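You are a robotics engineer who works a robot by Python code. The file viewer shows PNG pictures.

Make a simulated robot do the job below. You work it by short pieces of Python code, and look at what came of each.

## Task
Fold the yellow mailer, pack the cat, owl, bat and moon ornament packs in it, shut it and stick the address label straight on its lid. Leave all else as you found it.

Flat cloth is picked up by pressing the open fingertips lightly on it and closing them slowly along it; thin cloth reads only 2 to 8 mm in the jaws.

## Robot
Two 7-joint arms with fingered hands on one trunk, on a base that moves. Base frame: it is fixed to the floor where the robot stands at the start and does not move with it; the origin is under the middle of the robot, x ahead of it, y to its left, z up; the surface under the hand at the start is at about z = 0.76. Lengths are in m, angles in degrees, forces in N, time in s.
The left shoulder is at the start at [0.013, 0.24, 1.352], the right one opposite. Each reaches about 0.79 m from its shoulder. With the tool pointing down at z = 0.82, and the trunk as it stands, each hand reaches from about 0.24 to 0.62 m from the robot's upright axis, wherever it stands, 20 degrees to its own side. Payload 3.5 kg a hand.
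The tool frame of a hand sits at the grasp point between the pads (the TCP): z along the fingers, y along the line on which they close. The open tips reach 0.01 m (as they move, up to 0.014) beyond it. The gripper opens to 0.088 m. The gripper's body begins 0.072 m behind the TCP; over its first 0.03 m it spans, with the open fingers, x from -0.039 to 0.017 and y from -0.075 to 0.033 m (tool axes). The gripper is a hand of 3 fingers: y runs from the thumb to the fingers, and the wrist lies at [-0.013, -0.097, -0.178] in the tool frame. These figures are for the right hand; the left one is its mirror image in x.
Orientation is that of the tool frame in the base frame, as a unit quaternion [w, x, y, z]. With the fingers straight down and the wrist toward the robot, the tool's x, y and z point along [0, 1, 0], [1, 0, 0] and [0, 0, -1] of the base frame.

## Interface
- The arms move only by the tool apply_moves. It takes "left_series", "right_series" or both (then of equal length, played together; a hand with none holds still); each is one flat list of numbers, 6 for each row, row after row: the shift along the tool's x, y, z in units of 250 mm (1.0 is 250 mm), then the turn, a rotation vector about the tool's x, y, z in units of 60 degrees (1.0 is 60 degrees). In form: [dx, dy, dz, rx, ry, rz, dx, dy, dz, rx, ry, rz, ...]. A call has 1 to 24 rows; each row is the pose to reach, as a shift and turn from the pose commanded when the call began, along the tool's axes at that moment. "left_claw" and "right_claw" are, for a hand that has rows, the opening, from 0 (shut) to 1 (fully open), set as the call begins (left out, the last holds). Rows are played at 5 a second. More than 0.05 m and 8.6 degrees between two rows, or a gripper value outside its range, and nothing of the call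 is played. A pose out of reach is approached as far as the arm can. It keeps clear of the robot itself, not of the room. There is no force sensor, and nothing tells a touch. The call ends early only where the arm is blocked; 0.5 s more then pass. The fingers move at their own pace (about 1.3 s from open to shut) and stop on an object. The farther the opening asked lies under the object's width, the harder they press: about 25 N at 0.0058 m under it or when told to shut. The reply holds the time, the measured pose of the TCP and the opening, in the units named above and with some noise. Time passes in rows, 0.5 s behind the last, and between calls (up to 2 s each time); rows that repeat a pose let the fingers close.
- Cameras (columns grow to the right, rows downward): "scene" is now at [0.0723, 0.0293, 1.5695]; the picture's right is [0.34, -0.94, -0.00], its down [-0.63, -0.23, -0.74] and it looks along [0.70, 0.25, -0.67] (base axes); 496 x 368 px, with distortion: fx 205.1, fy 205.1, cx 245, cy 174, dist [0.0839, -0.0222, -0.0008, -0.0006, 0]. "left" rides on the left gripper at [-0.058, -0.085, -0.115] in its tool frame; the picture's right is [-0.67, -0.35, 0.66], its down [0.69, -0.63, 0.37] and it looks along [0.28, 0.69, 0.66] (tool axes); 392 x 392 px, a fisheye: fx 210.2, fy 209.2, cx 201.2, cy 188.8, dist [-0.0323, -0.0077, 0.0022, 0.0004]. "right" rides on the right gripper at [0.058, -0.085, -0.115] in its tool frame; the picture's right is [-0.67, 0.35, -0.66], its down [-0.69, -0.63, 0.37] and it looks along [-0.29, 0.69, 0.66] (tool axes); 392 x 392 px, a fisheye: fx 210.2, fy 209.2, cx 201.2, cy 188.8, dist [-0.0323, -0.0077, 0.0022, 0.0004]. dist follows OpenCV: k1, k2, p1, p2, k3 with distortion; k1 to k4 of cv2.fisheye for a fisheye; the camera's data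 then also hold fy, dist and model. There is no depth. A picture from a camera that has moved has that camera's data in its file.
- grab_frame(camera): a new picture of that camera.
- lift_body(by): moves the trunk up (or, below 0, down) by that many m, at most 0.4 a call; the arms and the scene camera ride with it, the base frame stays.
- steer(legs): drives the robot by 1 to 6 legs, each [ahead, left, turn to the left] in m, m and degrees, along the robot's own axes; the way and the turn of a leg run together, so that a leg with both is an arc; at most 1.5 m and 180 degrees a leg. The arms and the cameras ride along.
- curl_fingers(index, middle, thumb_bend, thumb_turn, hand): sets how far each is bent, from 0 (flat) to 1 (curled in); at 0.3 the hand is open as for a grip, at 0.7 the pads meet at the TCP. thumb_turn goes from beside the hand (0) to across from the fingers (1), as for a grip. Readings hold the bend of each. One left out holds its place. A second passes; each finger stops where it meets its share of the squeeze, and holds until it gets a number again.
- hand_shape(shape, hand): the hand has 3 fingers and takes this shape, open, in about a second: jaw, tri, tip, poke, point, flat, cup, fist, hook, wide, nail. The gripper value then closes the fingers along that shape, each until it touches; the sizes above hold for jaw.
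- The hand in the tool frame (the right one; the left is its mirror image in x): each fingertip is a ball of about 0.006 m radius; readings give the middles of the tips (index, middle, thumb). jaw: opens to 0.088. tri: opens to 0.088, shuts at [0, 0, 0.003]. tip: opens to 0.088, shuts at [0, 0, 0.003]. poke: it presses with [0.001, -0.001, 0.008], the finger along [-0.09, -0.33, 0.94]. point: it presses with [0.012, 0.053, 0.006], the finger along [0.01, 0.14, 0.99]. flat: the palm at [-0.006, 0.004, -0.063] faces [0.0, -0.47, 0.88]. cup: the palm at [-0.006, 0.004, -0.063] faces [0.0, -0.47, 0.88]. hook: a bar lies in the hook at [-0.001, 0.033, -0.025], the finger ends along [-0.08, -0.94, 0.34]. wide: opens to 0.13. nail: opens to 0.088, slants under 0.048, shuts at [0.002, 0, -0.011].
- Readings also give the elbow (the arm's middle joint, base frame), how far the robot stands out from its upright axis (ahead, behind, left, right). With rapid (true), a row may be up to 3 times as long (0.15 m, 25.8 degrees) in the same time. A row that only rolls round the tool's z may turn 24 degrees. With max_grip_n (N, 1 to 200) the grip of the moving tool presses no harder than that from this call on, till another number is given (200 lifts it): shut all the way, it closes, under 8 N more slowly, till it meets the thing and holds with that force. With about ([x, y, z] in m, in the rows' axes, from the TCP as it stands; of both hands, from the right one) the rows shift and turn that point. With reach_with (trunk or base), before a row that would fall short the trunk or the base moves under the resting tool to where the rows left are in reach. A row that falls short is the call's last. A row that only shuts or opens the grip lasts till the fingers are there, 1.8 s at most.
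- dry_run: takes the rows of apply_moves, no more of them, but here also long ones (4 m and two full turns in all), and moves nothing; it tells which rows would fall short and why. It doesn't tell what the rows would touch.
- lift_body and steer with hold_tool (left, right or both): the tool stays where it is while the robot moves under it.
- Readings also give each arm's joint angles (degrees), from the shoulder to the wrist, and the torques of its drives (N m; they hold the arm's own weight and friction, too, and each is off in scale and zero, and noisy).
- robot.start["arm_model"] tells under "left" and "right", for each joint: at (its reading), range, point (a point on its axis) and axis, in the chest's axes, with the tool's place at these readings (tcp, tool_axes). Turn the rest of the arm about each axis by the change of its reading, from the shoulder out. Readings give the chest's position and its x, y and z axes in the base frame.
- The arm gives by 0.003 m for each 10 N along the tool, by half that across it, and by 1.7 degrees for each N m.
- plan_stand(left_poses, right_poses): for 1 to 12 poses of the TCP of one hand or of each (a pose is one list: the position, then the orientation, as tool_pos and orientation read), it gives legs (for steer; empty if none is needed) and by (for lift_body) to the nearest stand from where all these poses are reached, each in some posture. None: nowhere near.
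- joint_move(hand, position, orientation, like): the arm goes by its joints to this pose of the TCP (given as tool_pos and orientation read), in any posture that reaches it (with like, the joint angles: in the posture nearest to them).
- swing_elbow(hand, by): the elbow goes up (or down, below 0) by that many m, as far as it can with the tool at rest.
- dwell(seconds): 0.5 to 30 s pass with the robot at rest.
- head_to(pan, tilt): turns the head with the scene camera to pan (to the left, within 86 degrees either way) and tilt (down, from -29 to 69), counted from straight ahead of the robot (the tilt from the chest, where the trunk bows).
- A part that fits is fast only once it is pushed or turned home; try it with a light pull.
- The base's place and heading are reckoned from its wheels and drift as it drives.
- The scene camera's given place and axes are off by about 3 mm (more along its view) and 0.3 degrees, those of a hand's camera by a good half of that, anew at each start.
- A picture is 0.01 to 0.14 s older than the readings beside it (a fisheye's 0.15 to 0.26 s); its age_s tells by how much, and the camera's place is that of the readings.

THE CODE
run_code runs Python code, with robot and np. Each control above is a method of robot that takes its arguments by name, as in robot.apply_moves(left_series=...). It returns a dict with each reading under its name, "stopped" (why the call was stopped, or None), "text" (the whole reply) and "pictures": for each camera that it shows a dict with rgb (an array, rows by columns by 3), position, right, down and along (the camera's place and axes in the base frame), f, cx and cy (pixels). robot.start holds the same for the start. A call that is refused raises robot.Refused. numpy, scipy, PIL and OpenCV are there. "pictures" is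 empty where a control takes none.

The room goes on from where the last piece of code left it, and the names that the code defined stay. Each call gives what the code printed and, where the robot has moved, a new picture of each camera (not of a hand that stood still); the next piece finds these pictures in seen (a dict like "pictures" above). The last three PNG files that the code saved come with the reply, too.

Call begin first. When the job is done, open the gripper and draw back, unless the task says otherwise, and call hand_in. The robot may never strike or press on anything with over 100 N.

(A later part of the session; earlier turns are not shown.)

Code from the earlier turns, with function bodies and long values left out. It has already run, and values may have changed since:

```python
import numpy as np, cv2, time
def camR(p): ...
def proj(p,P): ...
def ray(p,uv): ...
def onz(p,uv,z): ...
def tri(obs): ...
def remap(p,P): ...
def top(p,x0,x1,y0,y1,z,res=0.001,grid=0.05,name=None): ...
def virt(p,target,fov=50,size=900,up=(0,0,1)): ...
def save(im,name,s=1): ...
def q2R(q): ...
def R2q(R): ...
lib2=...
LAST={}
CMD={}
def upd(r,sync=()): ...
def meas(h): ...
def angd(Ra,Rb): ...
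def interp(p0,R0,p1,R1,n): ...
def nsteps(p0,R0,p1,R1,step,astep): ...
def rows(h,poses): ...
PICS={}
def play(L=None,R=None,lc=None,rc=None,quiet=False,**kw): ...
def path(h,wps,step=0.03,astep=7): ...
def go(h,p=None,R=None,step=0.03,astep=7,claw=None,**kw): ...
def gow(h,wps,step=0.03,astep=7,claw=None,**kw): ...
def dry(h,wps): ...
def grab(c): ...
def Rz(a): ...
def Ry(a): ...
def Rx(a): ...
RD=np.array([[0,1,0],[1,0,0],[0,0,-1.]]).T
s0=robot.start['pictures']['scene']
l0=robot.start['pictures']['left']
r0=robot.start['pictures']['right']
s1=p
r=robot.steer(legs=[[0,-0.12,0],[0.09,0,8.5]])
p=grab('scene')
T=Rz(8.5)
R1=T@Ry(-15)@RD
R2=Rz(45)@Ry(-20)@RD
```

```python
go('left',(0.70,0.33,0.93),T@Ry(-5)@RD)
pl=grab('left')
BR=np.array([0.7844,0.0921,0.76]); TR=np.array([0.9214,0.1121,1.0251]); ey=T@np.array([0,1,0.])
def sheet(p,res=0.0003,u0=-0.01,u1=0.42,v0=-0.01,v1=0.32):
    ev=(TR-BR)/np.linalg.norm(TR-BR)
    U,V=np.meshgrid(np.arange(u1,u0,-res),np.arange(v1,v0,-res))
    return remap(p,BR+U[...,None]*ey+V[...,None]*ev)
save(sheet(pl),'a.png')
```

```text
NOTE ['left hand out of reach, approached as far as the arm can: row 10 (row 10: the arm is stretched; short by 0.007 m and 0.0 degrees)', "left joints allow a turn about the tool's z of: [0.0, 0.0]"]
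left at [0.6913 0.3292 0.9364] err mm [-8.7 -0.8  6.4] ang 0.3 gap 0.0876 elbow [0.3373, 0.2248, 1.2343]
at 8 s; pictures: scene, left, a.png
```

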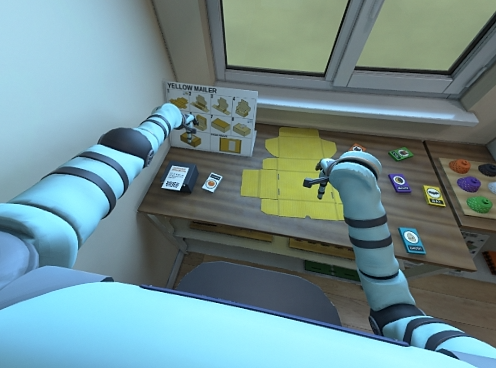

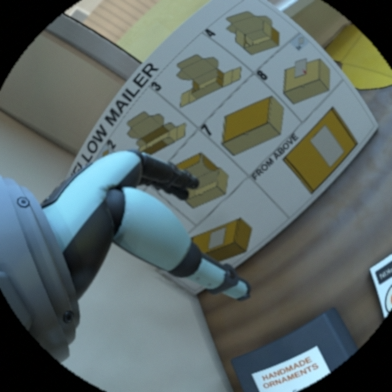

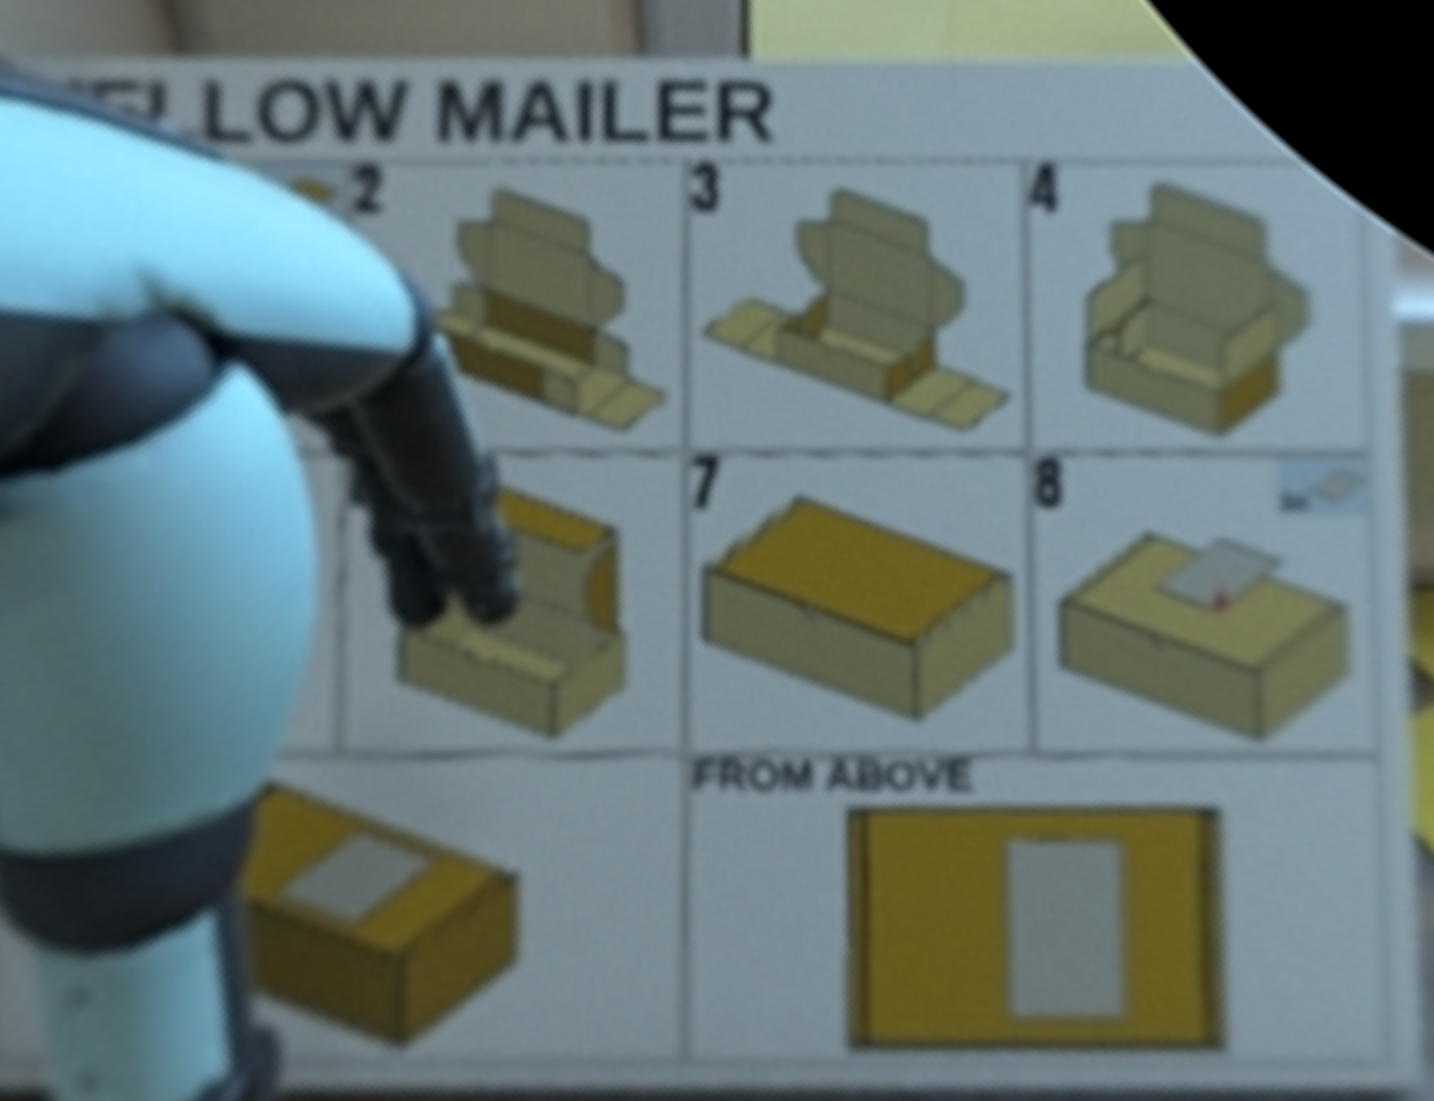

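```python
print(robot.dry_run(left_series=[0,0,0,0,0,0])['text'])
for P,R in (CMD['left'],meas('left')):
    print(P+np.array(LAST['left_fingertips'])@R.T)
lib2=lib2.replace("if r['stopped']:","if r['stopped'] or 'out of reach' in r['text'] or 'short by' in r['text']:").replace("print(r['text'][:600])","print([l for l in r['text'].split('\\n') if not any(l.startswith(k) for k in ('time_s','left_','right_','trunk tr','robot x','stands','chest','head pan'))], 'L',r['left_tool_pos'],'R',r['right_tool_pos'])").replace("LAST={}; CMD={}","LAST=globals().get('LAST',{}); CMD=globals().get('CMD',{})").replace("PICS={}","PICS=globals().get('PICS',{})")
open('lib2.py','w').write(lib2); exec(lib2)
upd(LAST,('left',))
R1=Rz(45)@Ry(-15)@RD
print(dry('left',[(np.array((0.66,0.38,0.97)),R1)]))
```

```text
every row is in reach
left fingertips at the last pose, as now bent (base frame): [[0.74, 0.329, 0.94], [0.739, 0.343, 0.939], [0.641, 0.319, 0.932]]
[[0.749  0.3326 0.9325]
 [0.7478 0.347  0.9313]
 [0.651  0.3226 0.9251]]
[[0.7403 0.3319 0.9388]
 [0.739  0.3464 0.9376]
 [0.6423 0.3216 0.9315]]
every row is in reach
left fingertips at the last pose, as now bent (base frame): [[0.696, 0.408, 0.982], [0.687, 0.419, 0.982], [0.625, 0.344, 0.957]]
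at 8 s; pictures: scene
```

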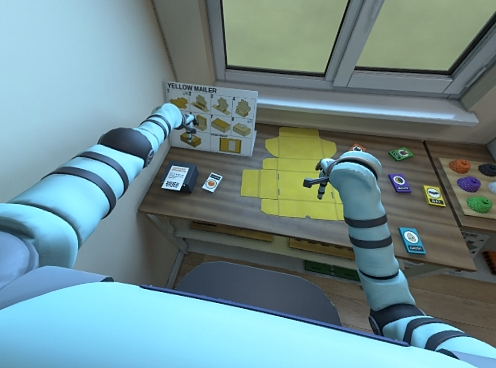

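```python
go('left',(0.66,0.38,0.97),R1)
pl=grab('left')
save(sheet(pl),'a.png')
print(robot.dry_run(left_series=[0,0,0,0,0,0])['text'])
for P,R in (CMD['left'],meas('left')):
    print(P+np.array(LAST['left_fingertips'])@R.T)
```

```text
NOTE ["left joints allow a turn about the tool's z of: [70.0, -40.0]"]
left at [0.6594 0.379  0.9706] err mm [-0.6 -1.   0.6] ang 0.3 gap 0.0876 elbow [0.2686, 0.2407, 1.149]
every row is in reach
left fingertips at the last pose, as now bent (base frame): [[0.696, 0.408, 0.982], [0.687, 0.419, 0.982], [0.625, 0.344, 0.957]]
[[0.6971 0.4104 0.9809]
 [0.6876 0.4214 0.98  ]
 [0.6262 0.346  0.9565]]
[[0.6964 0.4094 0.9817]
 [0.6869 0.4204 0.9808]
 [0.6256 0.3451 0.957 ]]
at 10 s; pictures: scene, left, a.png
```

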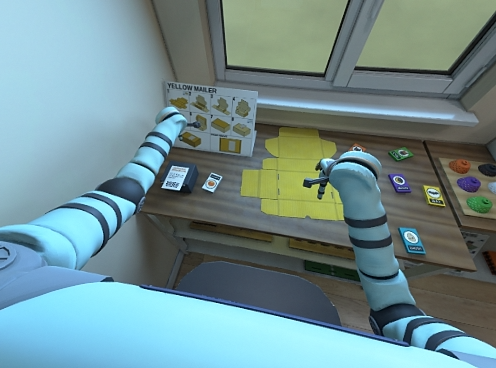

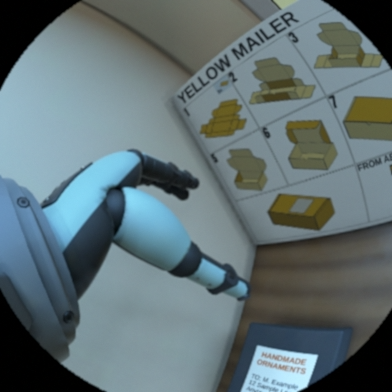

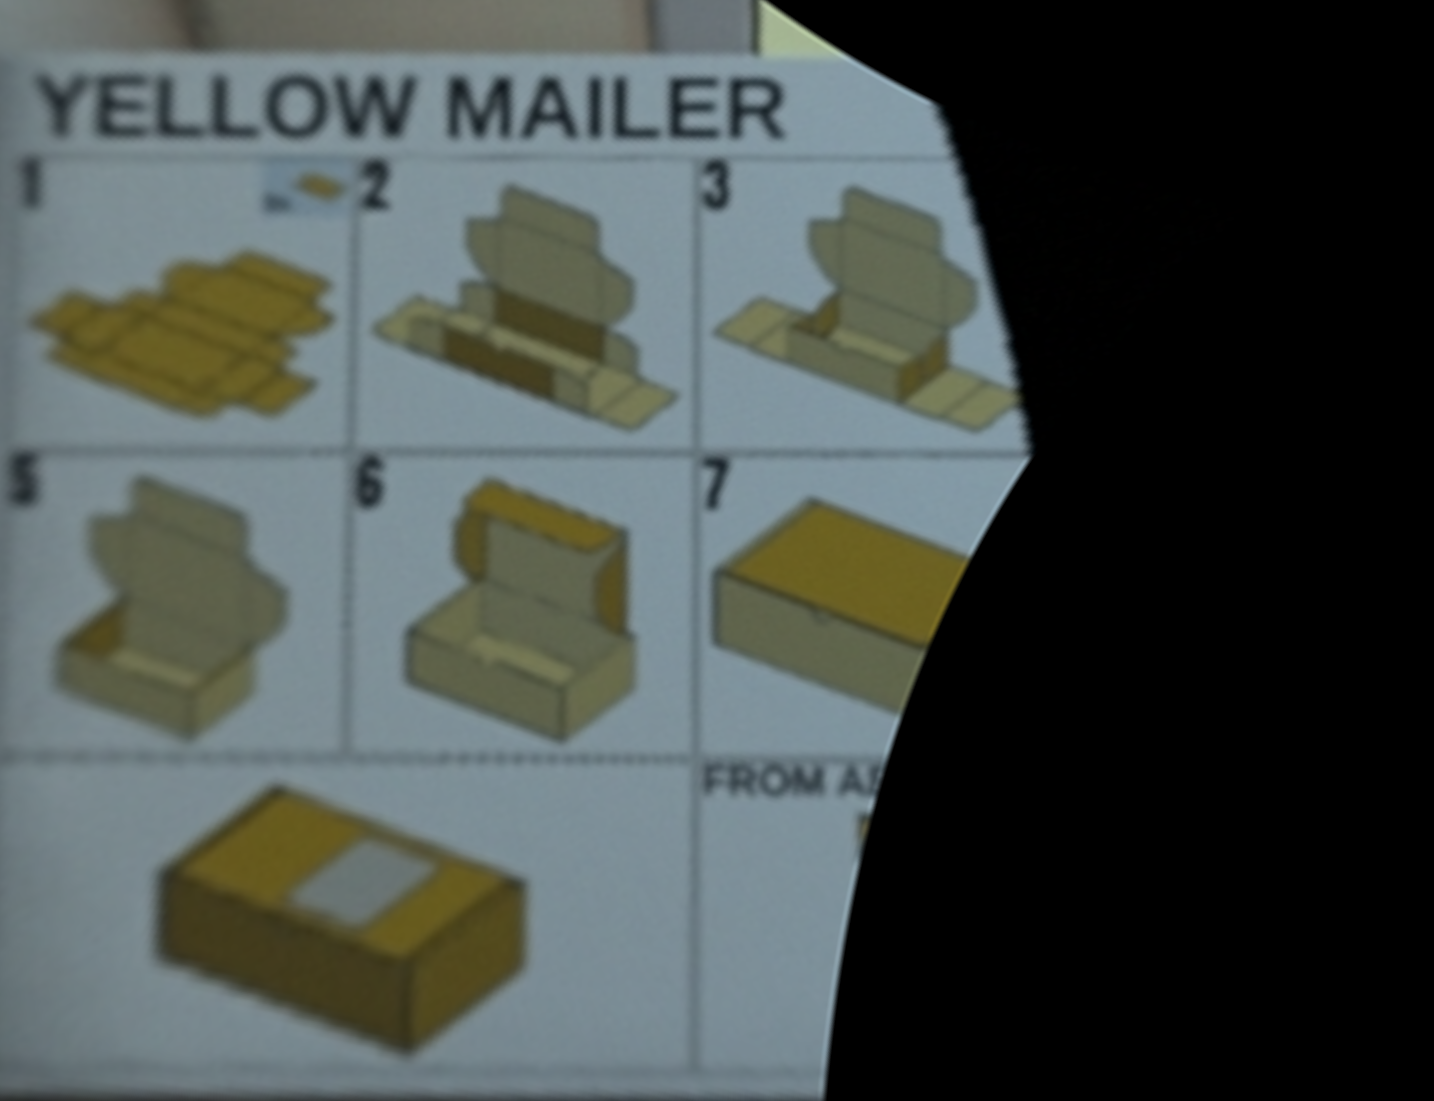

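```python
gow('left',[((0.55,0.24,1.0),Rz(20)@RD)])
pl1=grab('left')
R1=Rz(35)@Ry(-10)@RD
print(dry('left',[(np.array((0.46,0.26,0.90)),R1)]))
go('left',(0.46,0.26,0.90),R1)
pl2=grab('left')
save(virt(pl1,(0.53,0.34,0.82),70),'a.png'); save(virt(pl2,(0.53,0.34,0.82),70),'b.png')
```

```text
NOTE ["left joints allow a turn about the tool's z of: [140.0, -120.0]"]
left at [0.5491 0.2361 1.0011] err mm [-0.9 -3.9  1.1] ang 0.7 gap 0.0876 elbow [0.1806, 0.2156, 1.0857]
every row is in reach
left fingertips at the last pose, as now bent (base frame): [[0.502, 0.282, 0.907], [0.495, 0.294, 0.906], [0.419, 0.23, 0.89]]
NOTE ["left joints allow a turn about the tool's z of: [80.0, -40.0]"]
left at [0.4599 0.2585 0.9014] err mm [-0.1 -1.5  1.4] ang 0.2 gap 0.0876 elbow [0.0601, 0.1944, 1.0573]
at 13 s; pictures: scene, left, a.png, b.png
```

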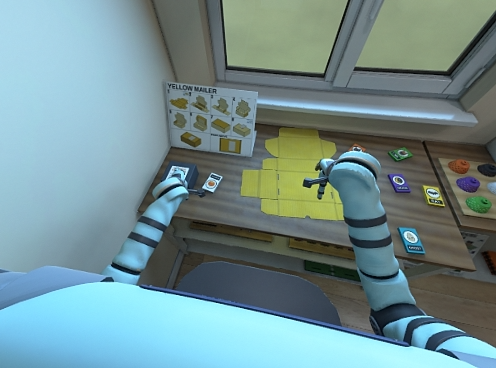

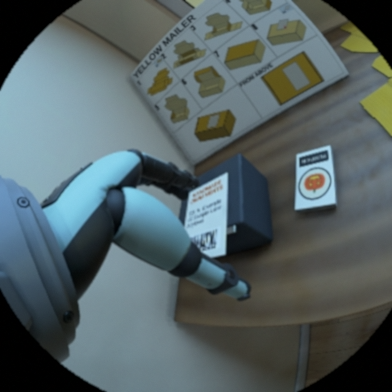

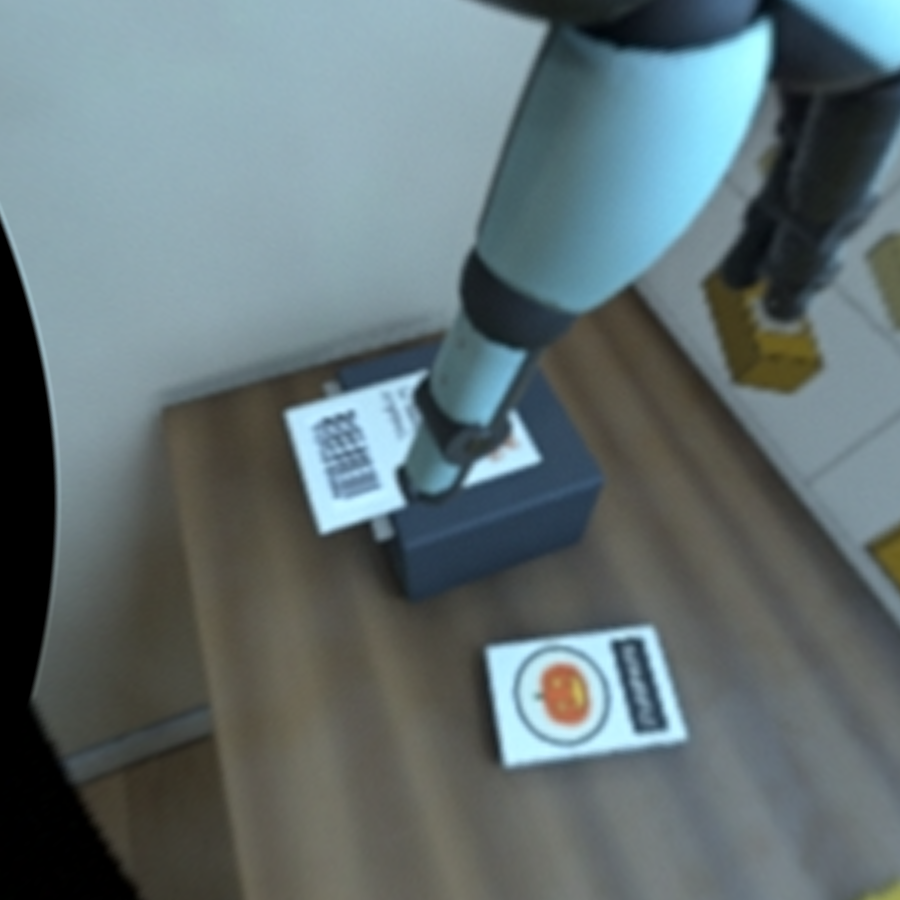

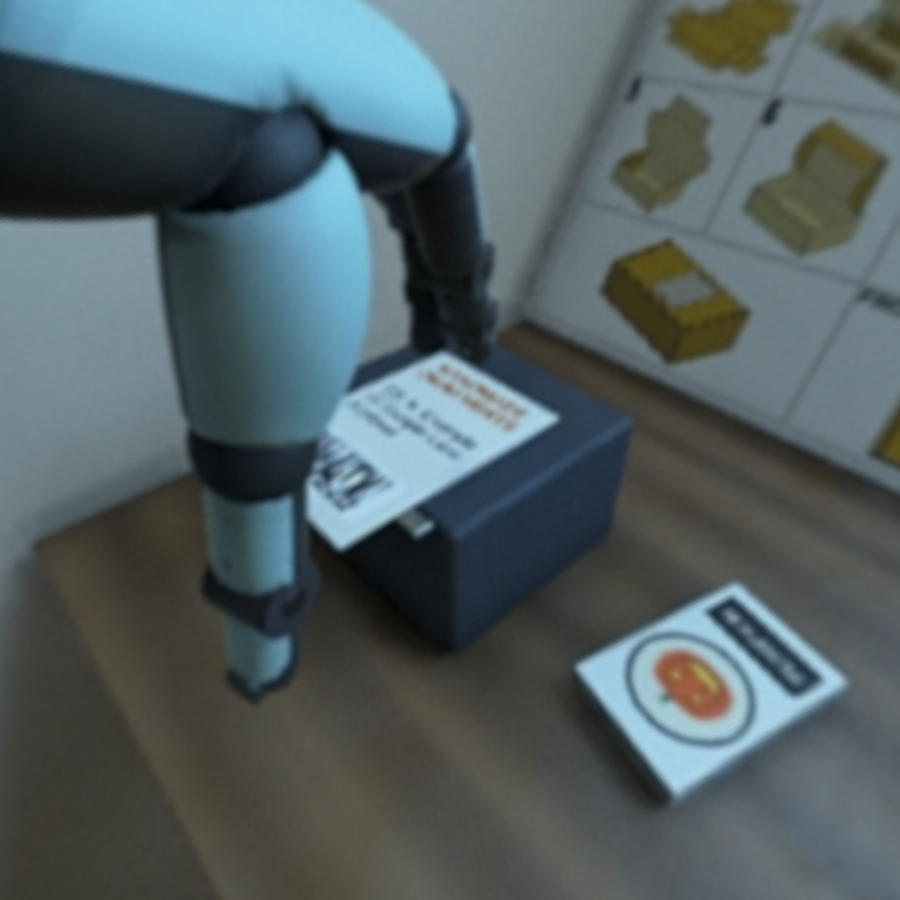

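```python
go('left',(0.45,0.22,1.02),T@RD)
r=robot.steer(legs=[[0,-0.155,0]])
upd(r,('left','right')); print(r['robot x, y, heading'],r['stopped'],r['stands out'],r['left_tool_pos'],r['right_tool_pos'])
pr=grab('right'); 
robot.head_to(pan=0,tilt=55)
p=grab('scene'); save(p,'a.png',3); save(virt(pr,(0.40,-0.2,0.3),70,up=(1,0,0)),'b.png')
```

```text
NOTE ["left joints allow a turn about the tool's z of: [290.0, -60.0]"]
left at [0.4501 0.2171 1.0211] err mm [ 0.1 -2.9  1.1] ang 0.3 gap 0.0876 elbow [0.0944, 0.2473, 1.0736]
[0.1151, -0.2596, 8.6] None [0.491, 0.263, 0.412, 0.329] [0.473, 0.0654, 1.0206] [0.5573, -0.3407, 1.0357]
at 18 s; pictures: scene, right, left, a.png, b.png
```

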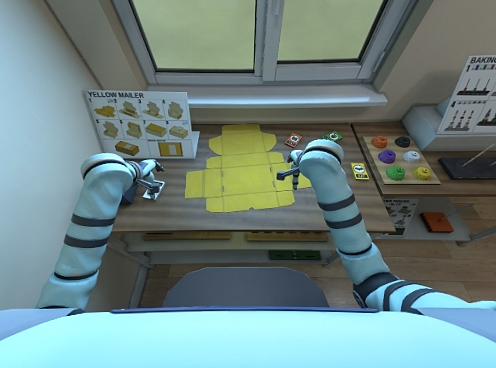

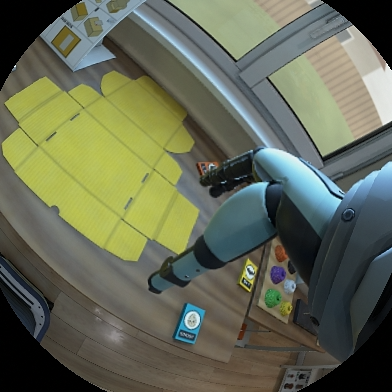

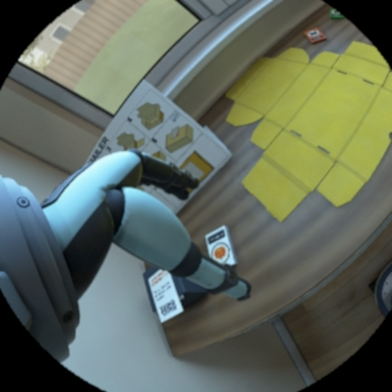

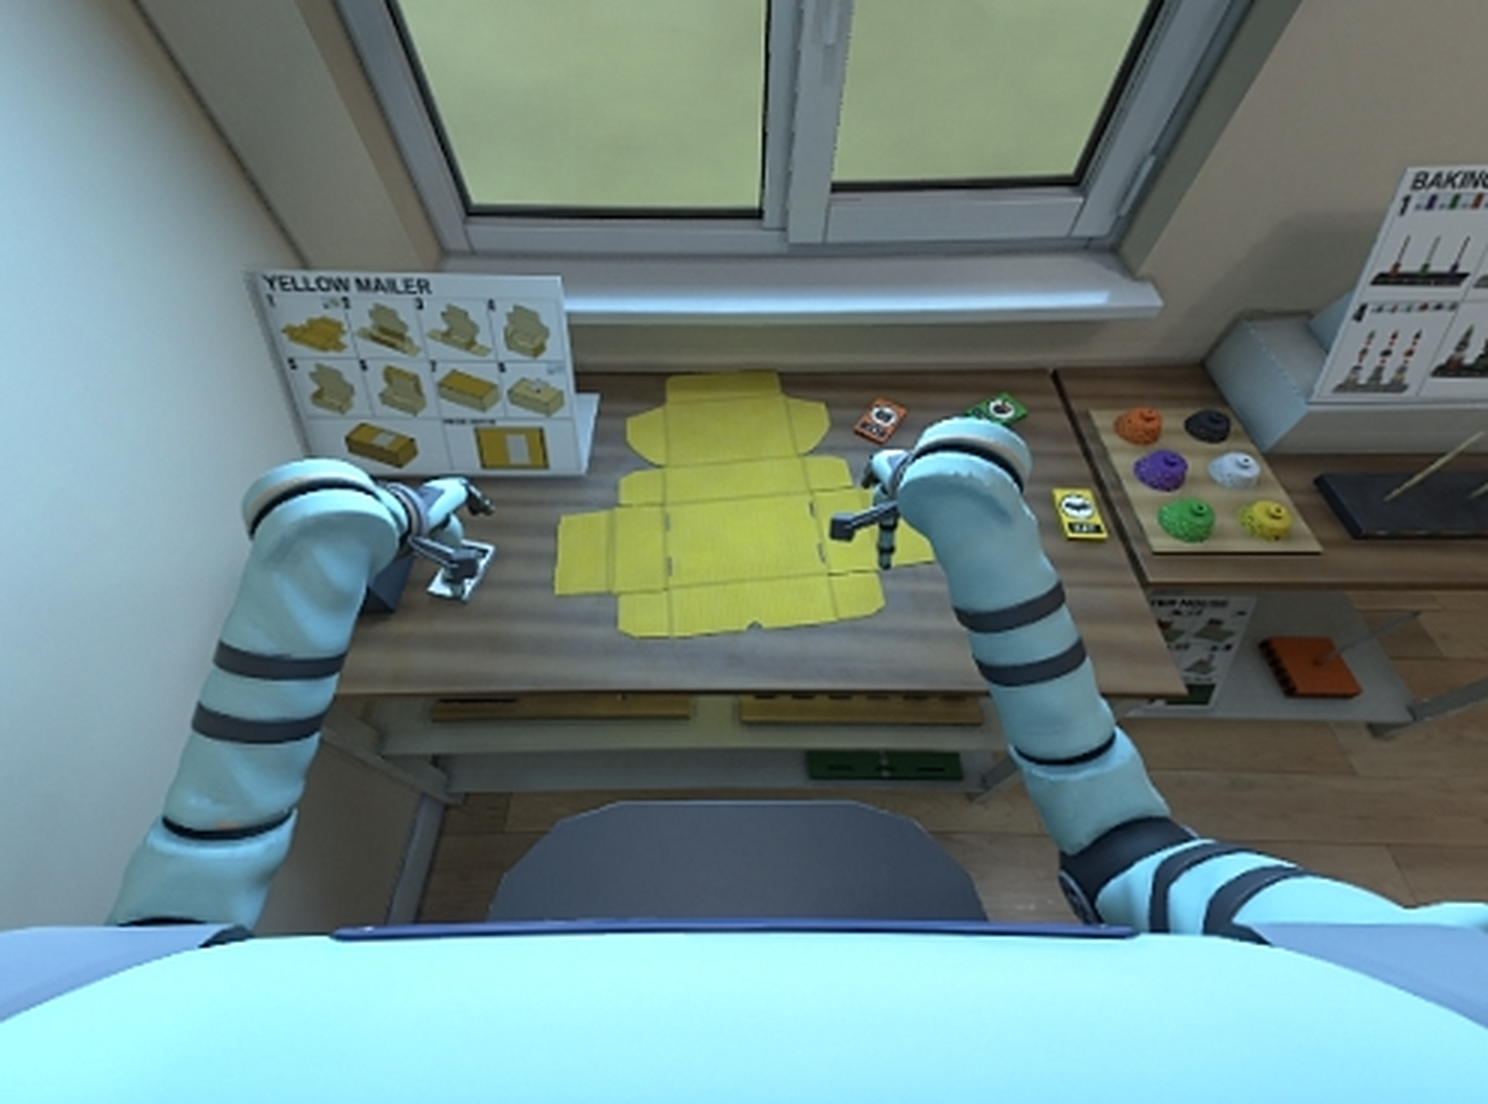

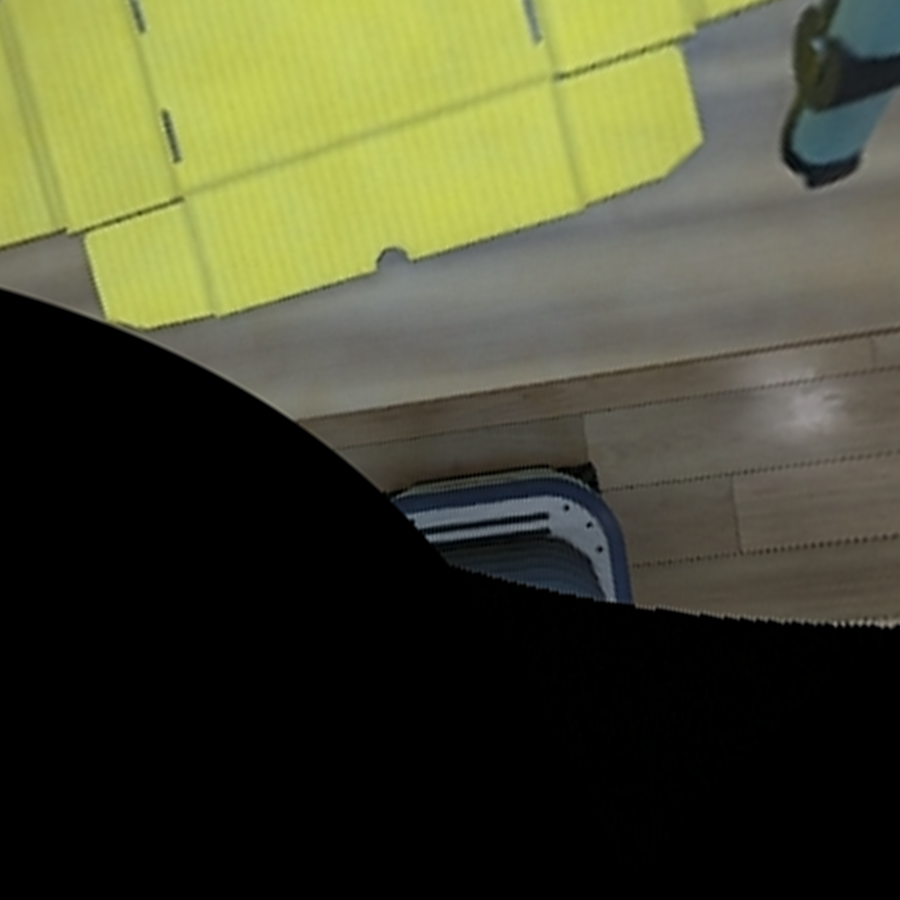

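```python
E=onz(p,[(345/3,694/3),(700/3,692/3),(1185/3,692/3)],0.76); print(E, np.degrees(np.arctan2(E[2,0]-E[0,0],E[0,1]-E[2,1])))
lib3=r'''
TW=Rz(8.5); OW=np.array([0.0415,-0.2707,0.])   # work frame: table-aligned
def b2w(P): return (np.asarray(P,float)-OW)@TW
def w2b(P): return np.asarray(P,float)@TW.T+OW
def picw(p):
    if p.get('W'): return p
    q=dict(p); q['position']=b2w(p['position'])
    for k in ('right','down','along'): q[k]=TW.T@np.asarray(p[k])
    q['W']=True; return q
def meas(h): return b2w(LAST[h+'_tool_pos']),TW.T@q2R(LAST[h+'_orientation'])
def upd(r,sync=()):
    LAST.update({k:v for k,v in r.items() if k!='pictures'})
    for h in sync: CMD[h]=meas(h)
    return r
def grab(c):
    r=robot.grab_frame(camera=c); p=picw(r['pictures'][c]); PICS[c]=p
    if 'left_tool_pos' in r: upd(r)
    return p
def tips(h):
    P,R=meas(h); return P+np.array(LAST[h+'_fingertips'])@R.T
SKIP=('time_s','left_','right_','trunk tr','robot x','stands','chest','head pan','left joints allow','right joints allow')
def play(L=None,R=None,lc=None,rc=None,quiet=False,**kw):
    n=max(len(L) if L else 0,len(R) if R else 0)
    if L: L=list(L)+[L[-1]]*(n-len(L))
    if R: R=list(R)+[R[-1]]*(n-len(R))
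    i=0
    while i<n:
        j=min(n,i+24); a=dict(kw)
        if L:
            a['left_series']=rows('left',L[i:j])
            if lc is not None and i==0: a['left_claw']=float(lc)
        if R:
            a['right_series']=rows('right',R[i:j])
            if rc is not None and i==0: a['right_claw']=float(rc)
        r=robot.apply_moves(**a); upd(r); PICS.update({c:picw(p) for c,p in r['pictures'].items()})
        extra=[l for l in r['text'].split('\n') if not l.startswith(SKIP)]
        if r['stopped'] or 'out of reach' in r['text'] or 'short by' in r['text']:
            print('STOPPED',r['stopped'],extra,'L',meas('left')[0],'R',meas('right')[0])
            upd(r,[h for h,s in (('left',L),('right',R)) if s]); raise RuntimeError('stopped')
        if L: CMD['left']=(np.array(L[j-1][0],float),L[j-1][1])
        if R: CMD['right']=(np.array(R[j-1][0],float),R[j-1][1])
        if extra: print('NOTE',extra)
        i=j
    if not quiet:
        for h,s in (('left',L),('right',R)):
            if s: rep(h)
    return r
def rep(h):
    m,Rm=meas(h); print(h,'at',m,'err mm',np.round((m-CMD[h][0])*1000,1),'ang %.1f'%angd(Rm,CMD[h][1]),'gap',LAST[h+'_finger_gap'],'elb',np.round(b2w(LAST[h+'_elbow']),2),'q',np.round(LAST[h+'_joint angles']).astype(int))
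def dry(h,wps):
    r=robot.dry_run(**{h+'_series':rows(h,[(np.asarray(p,float),R) for p,R in wps])}); return r['text'].split('\n')[0]
def base():
    x,y,hd=LAST['robot x, y, heading']; return b2w([x,y,0])[:2],hd-8.5
'''
open('lib3.py','w').write(lib3); exec(lib3)
upd(LAST,('left','right')); print(base(),CMD)
p=picw(p); pr=picw(pr)
top(p,0.33,1.1,-0.65,0.65,0.762,0.001,name='a.png');top(pr,0.33,1.1,-0.65,0.45,0.762,0.001,name='b.png');
```

```text
[[ 0.3805  0.283   0.76  ]
 [ 0.4453 -0.1634  0.76  ]
 [ 0.5451 -0.7735  0.76  ]] 8.855961292021655
(array([0.0744, 0.0001]), 0.09999999999999964) {'left': (array([0.4764, 0.2686, 1.0206]), array([[-0.0045,  1.    ,  0.0004],
       [ 1.    ,  0.0045,  0.0056],
       [ 0.0056,  0.0004, -1.    ]])), 'right': (array([ 0.4998, -0.1455,  1.0357]), array([[-0.0045,  1.    , -0.0043],
       [ 1.    ,  0.0045, -0.0011],
       [-0.0011, -0.0043, -1.    ]]))}
at 18 s; pictures: a.png, b.png
```

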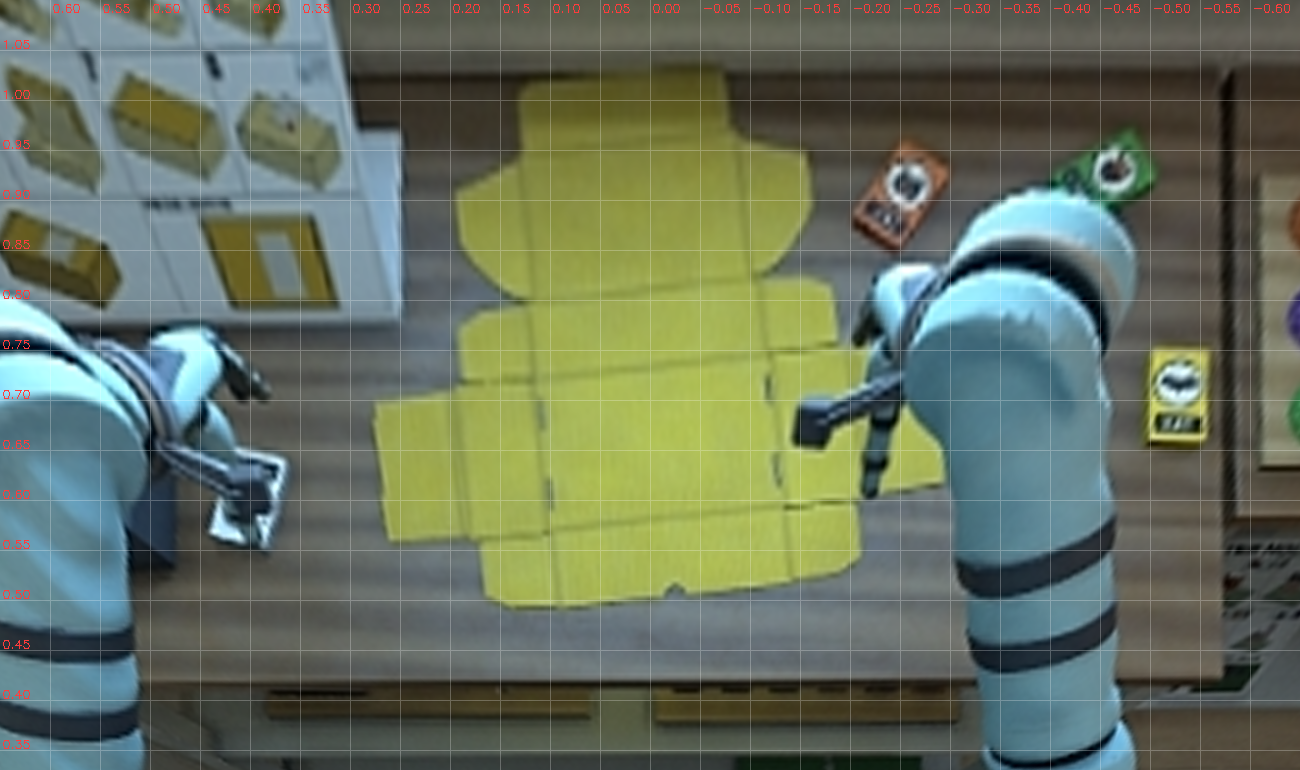

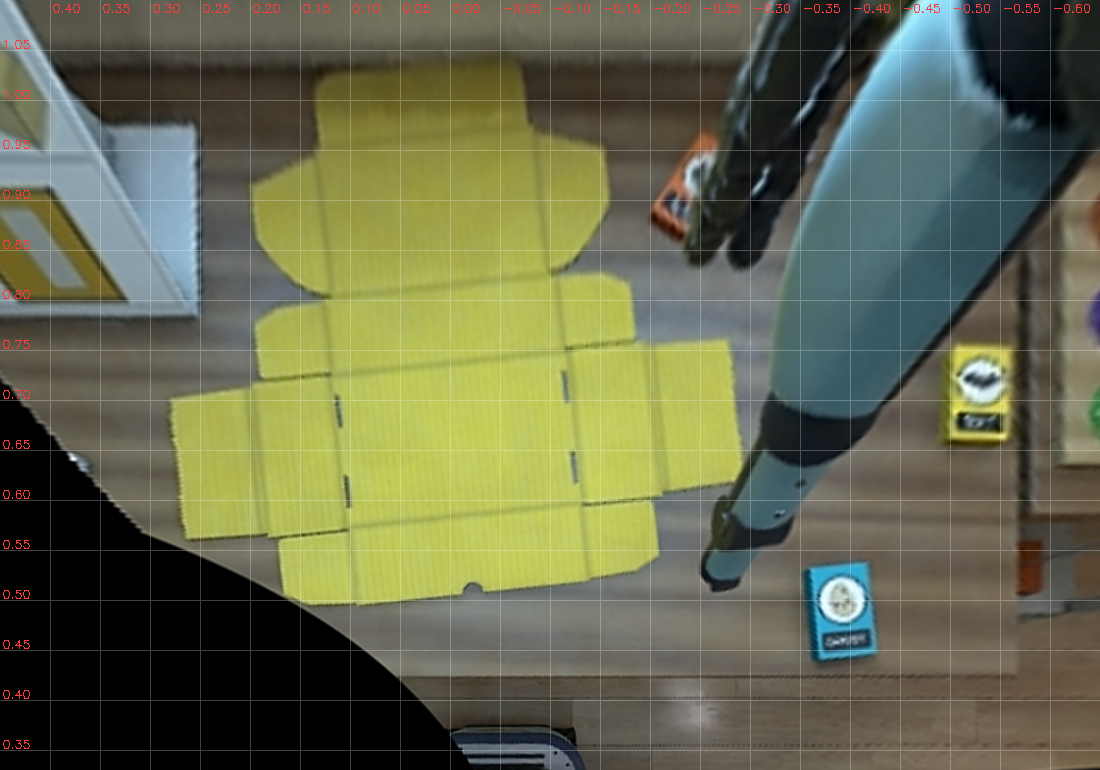

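```python
R1=Rz(75)@Ry(-25)@RD
print(dry('right',[((0.52,-0.02,0.98),R1)]))
go('right',(0.52,-0.02,0.98),R1)
pr=grab('right'); save(pr,'a.png',3)
save(virt(pr,(0.40,0.27,1.08),60),'b.png')
```

```text
every row is in reach
right at [ 0.5194 -0.0187  0.9802] err mm [-0.6  1.3  0.2] ang 0.2 gap 0.0877 elb [ 0.25 -0.34  1.11] q [ 27  25 -35  85  97 -55 -42]
at 21 s; pictures: scene, right, a.png, b.png
```

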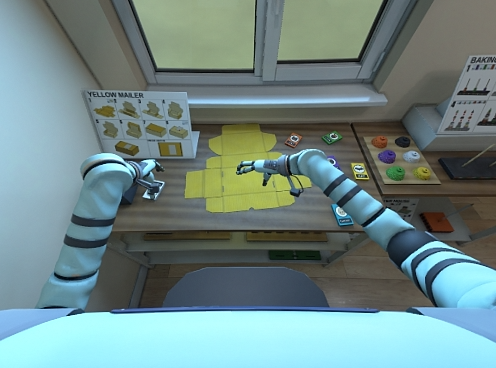

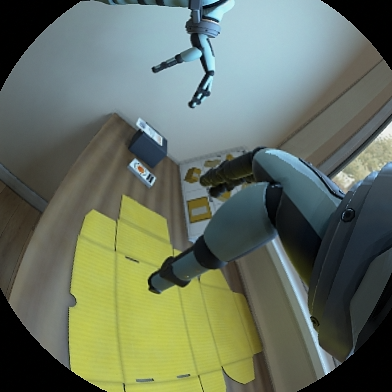

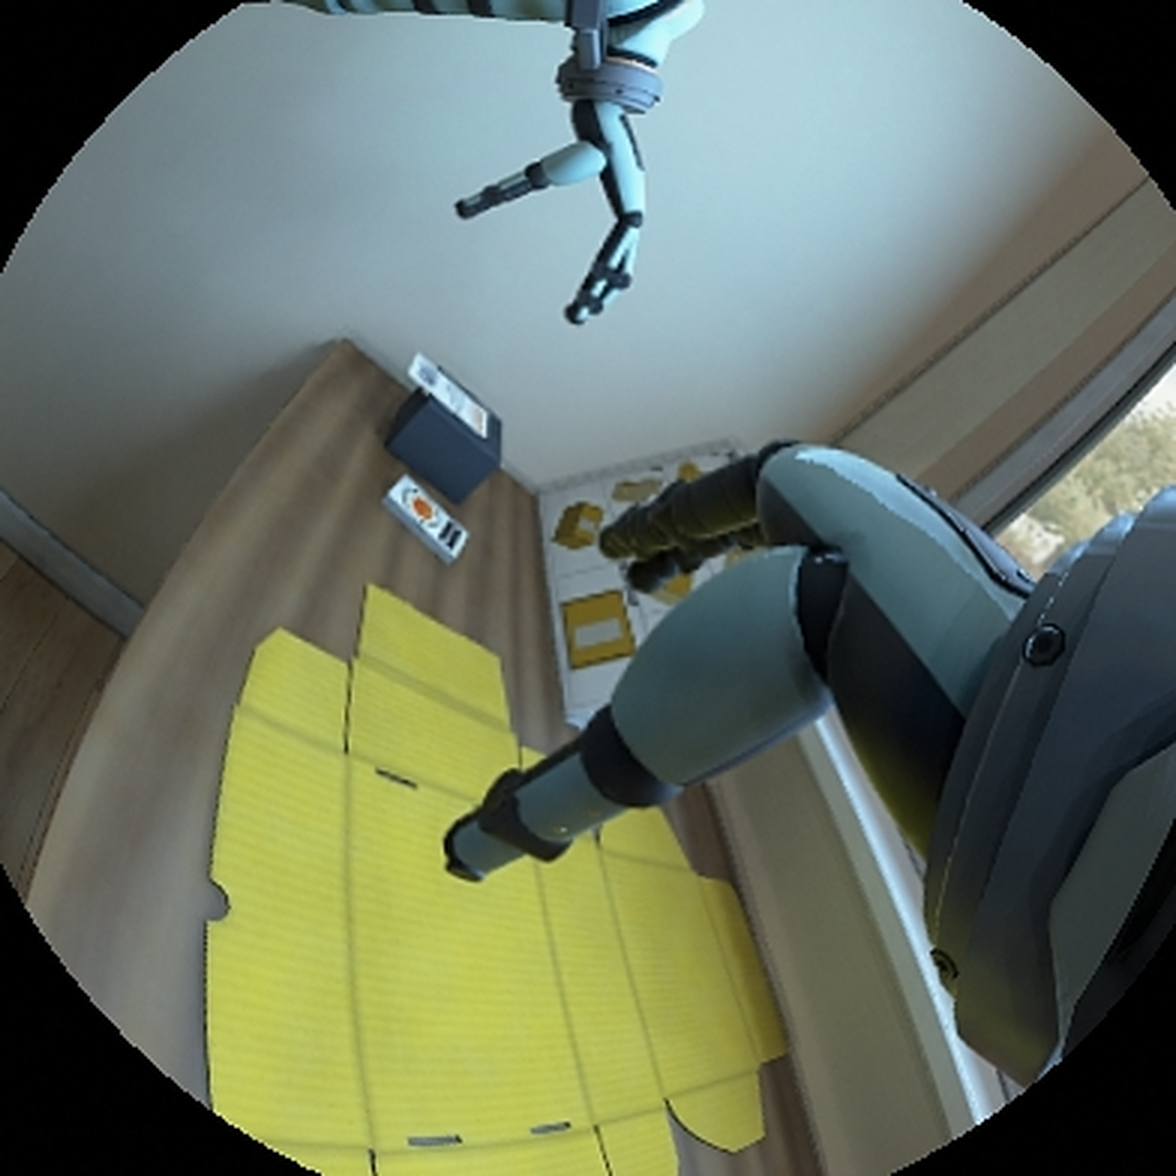

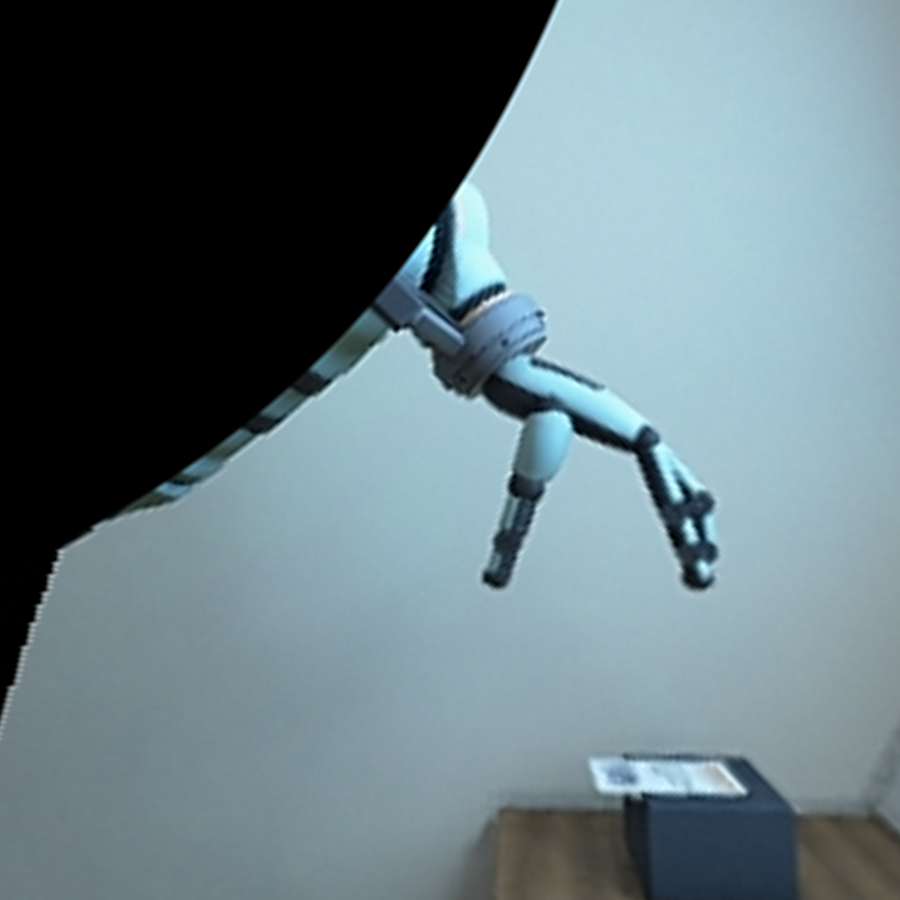

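```python
go('left',(0.45,0.15,0.90),RD)
def side(p,h,res=0.0005,x=0.0,label=''):
    P,R=meas(h)
    ys=np.arange(-0.12,0.12,res); zs=np.arange(-0.17,0.04,res)
    Y,Z=np.meshgrid(ys,zs); im=remap(p,P+np.stack([np.full_like(Y,x),Y,Z],-1)@R.T).copy(); ov=im.copy()
    for g in np.arange(-0.12,0.12,0.02):
        c=int(round((g+0.12)/res)); cv2.line(ov,(c,0),(c,im.shape[0]),(255,0,0) if abs(g)<1e-6 else (255,255,255),1)
    for g in np.arange(-0.16,0.04,0.02):
        c=int(round((g+0.17)/res)); cv2.line(ov,(0,c),(im.shape[1],c),(255,0,0) if abs(g)<1e-6 else (255,255,255),1)
    im=cv2.addWeighted(ov,0.35,im,0.65,0)
    for t in LAST[h+'_fingertips']: cv2.circle(im,(int((t[1]+0.12)/res),int((t[2]+0.17)/res)),int(0.006/res),(0,255,0),1)
    cv2.putText(im,label,(5,im.shape[0]-8),0,0.7,(255,255,0),2)
    return im
ims=[]
def shot(lbl):
    pr=grab('right'); ims.append(side(pr,'left',label=lbl)); print(lbl,LAST['left_bend'],LAST['left_fingertips'],LAST['left_finger_gap'])
def hold(h,claw=None,n=1,**kw):
    s=[CMD[h]]*n
    return play(L=s,lc=claw,quiet=True,**kw) if h=='left' else play(R=s,rc=claw,quiet=True,**kw)
def shape(h,s): upd(robot.hand_shape(shape=s,hand=h))
shot('jaw open')
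hold('left',0.0); shot('jaw shut')
shape('left','nail'); hold('left',0.5); shot('nail .5')
hold('left',0.2); shot('nail .2')
hold('left',0.0); shot('nail 0')
shape('left','poke'); shot('poke')
save(np.vstack([np.hstack(ims[:3]),np.hstack(ims[3:6])]),'a.png')
ims=[]
for s in ('point','flat','hook','wide','fist','cup'):
    shape('left',s); shot(s)
save(np.vstack([np.hstack(ims[:3]),np.hstack(ims[3:6])]),'b.png')
```

```text
left at [0.4511 0.1542 0.8997] err mm [ 1.1  4.2 -0.3] ang 0.2 gap 0.0876 elb [0.09 0.28 1.05] q [ -3  11 -24 108  16 -80  50]
jaw open [0.3, 0.3, 0.3, 0.97] [[-0.0047, 0.0489, 0.0018], [0.0098, 0.0497, 0.003], [-0.0001, -0.0498, 0.0006]] 0.0876
jaw shut [0.7, 0.71, 0.7, 1.0] [[-0.0052, 0.0012, 0.0027], [0.0104, 0.0019, 0.0033], [-0.0003, -0.0062, 0.0038]] 0.0001
nail .5 [0.56, 0.93, 0.38, 1.0] [[0.0007, 0.028, -0.0096], [0.0076, -0.0035, -0.0402], [0.0001, -0.0285, -0.0099]] 0.0499
nail .2 [0.73, 0.93, 0.5, 1.0] [[-0.0014, 0.0122, -0.0109], [0.0076, -0.0035, -0.0402], [-0.0028, -0.0142, -0.0119]] 0.0165
nail 0 [0.75, 0.93, 0.56, 1.0] [[-0.0033, 0.0035, -0.0102], [0.0076, -0.0035, -0.0402], [-0.0023, -0.0046, -0.011]] 0.0
poke [0.69, 0.91, 1.0, 0.93] [[-0.0017, 0.0044, 0.0044], [0.0064, -0.0028, -0.0372], [-0.0101, 0.0015, -0.032]] 0.0
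point [0.26, 0.96, 0.98, 0.59] [[-0.012, 0.0556, -0.0023], [0.0082, -0.0073, -0.0429], [-0.016, 0.0279, -0.0237]] 0.0
flat [0.02, 0.03, 0.34, 0.17] [[-0.0099, 0.0782, -0.0174], [0.0086, 0.0861, -0.0119], [-0.0342, 0.0465, -0.0388]] 0.0
hook [0.56, 0.5, 0.75, 0.12] [[-0.0074, 0.0303, -0.0122], [0.0082, 0.0336, -0.0084], [-0.0401, 0.0417, -0.0361]] 0.04
wide [0.16, 0.19, 0.0, 0.77] [[-0.0044, 0.0685, -0.0112], [0.0087, 0.066, -0.0085], [-0.0072, -0.063, -0.007]] 0.108
fist [0.97, 0.98, 0.91, 0.62] [[-0.0046, -0.0054, -0.0457], [0.0081, -0.0059, -0.0459], [-0.0189, 0.0179, -0.0155]] 0.0
cup [0.03, 0.02, 0.35, 0.3] [[-0.0159, 0.0779, -0.0195], [0.0079, 0.0858, -0.0131], [-0.0464, 0.0334, -0.0284]] 0.0475
at 41 s; pictures: scene, left, a.png, b.png
```

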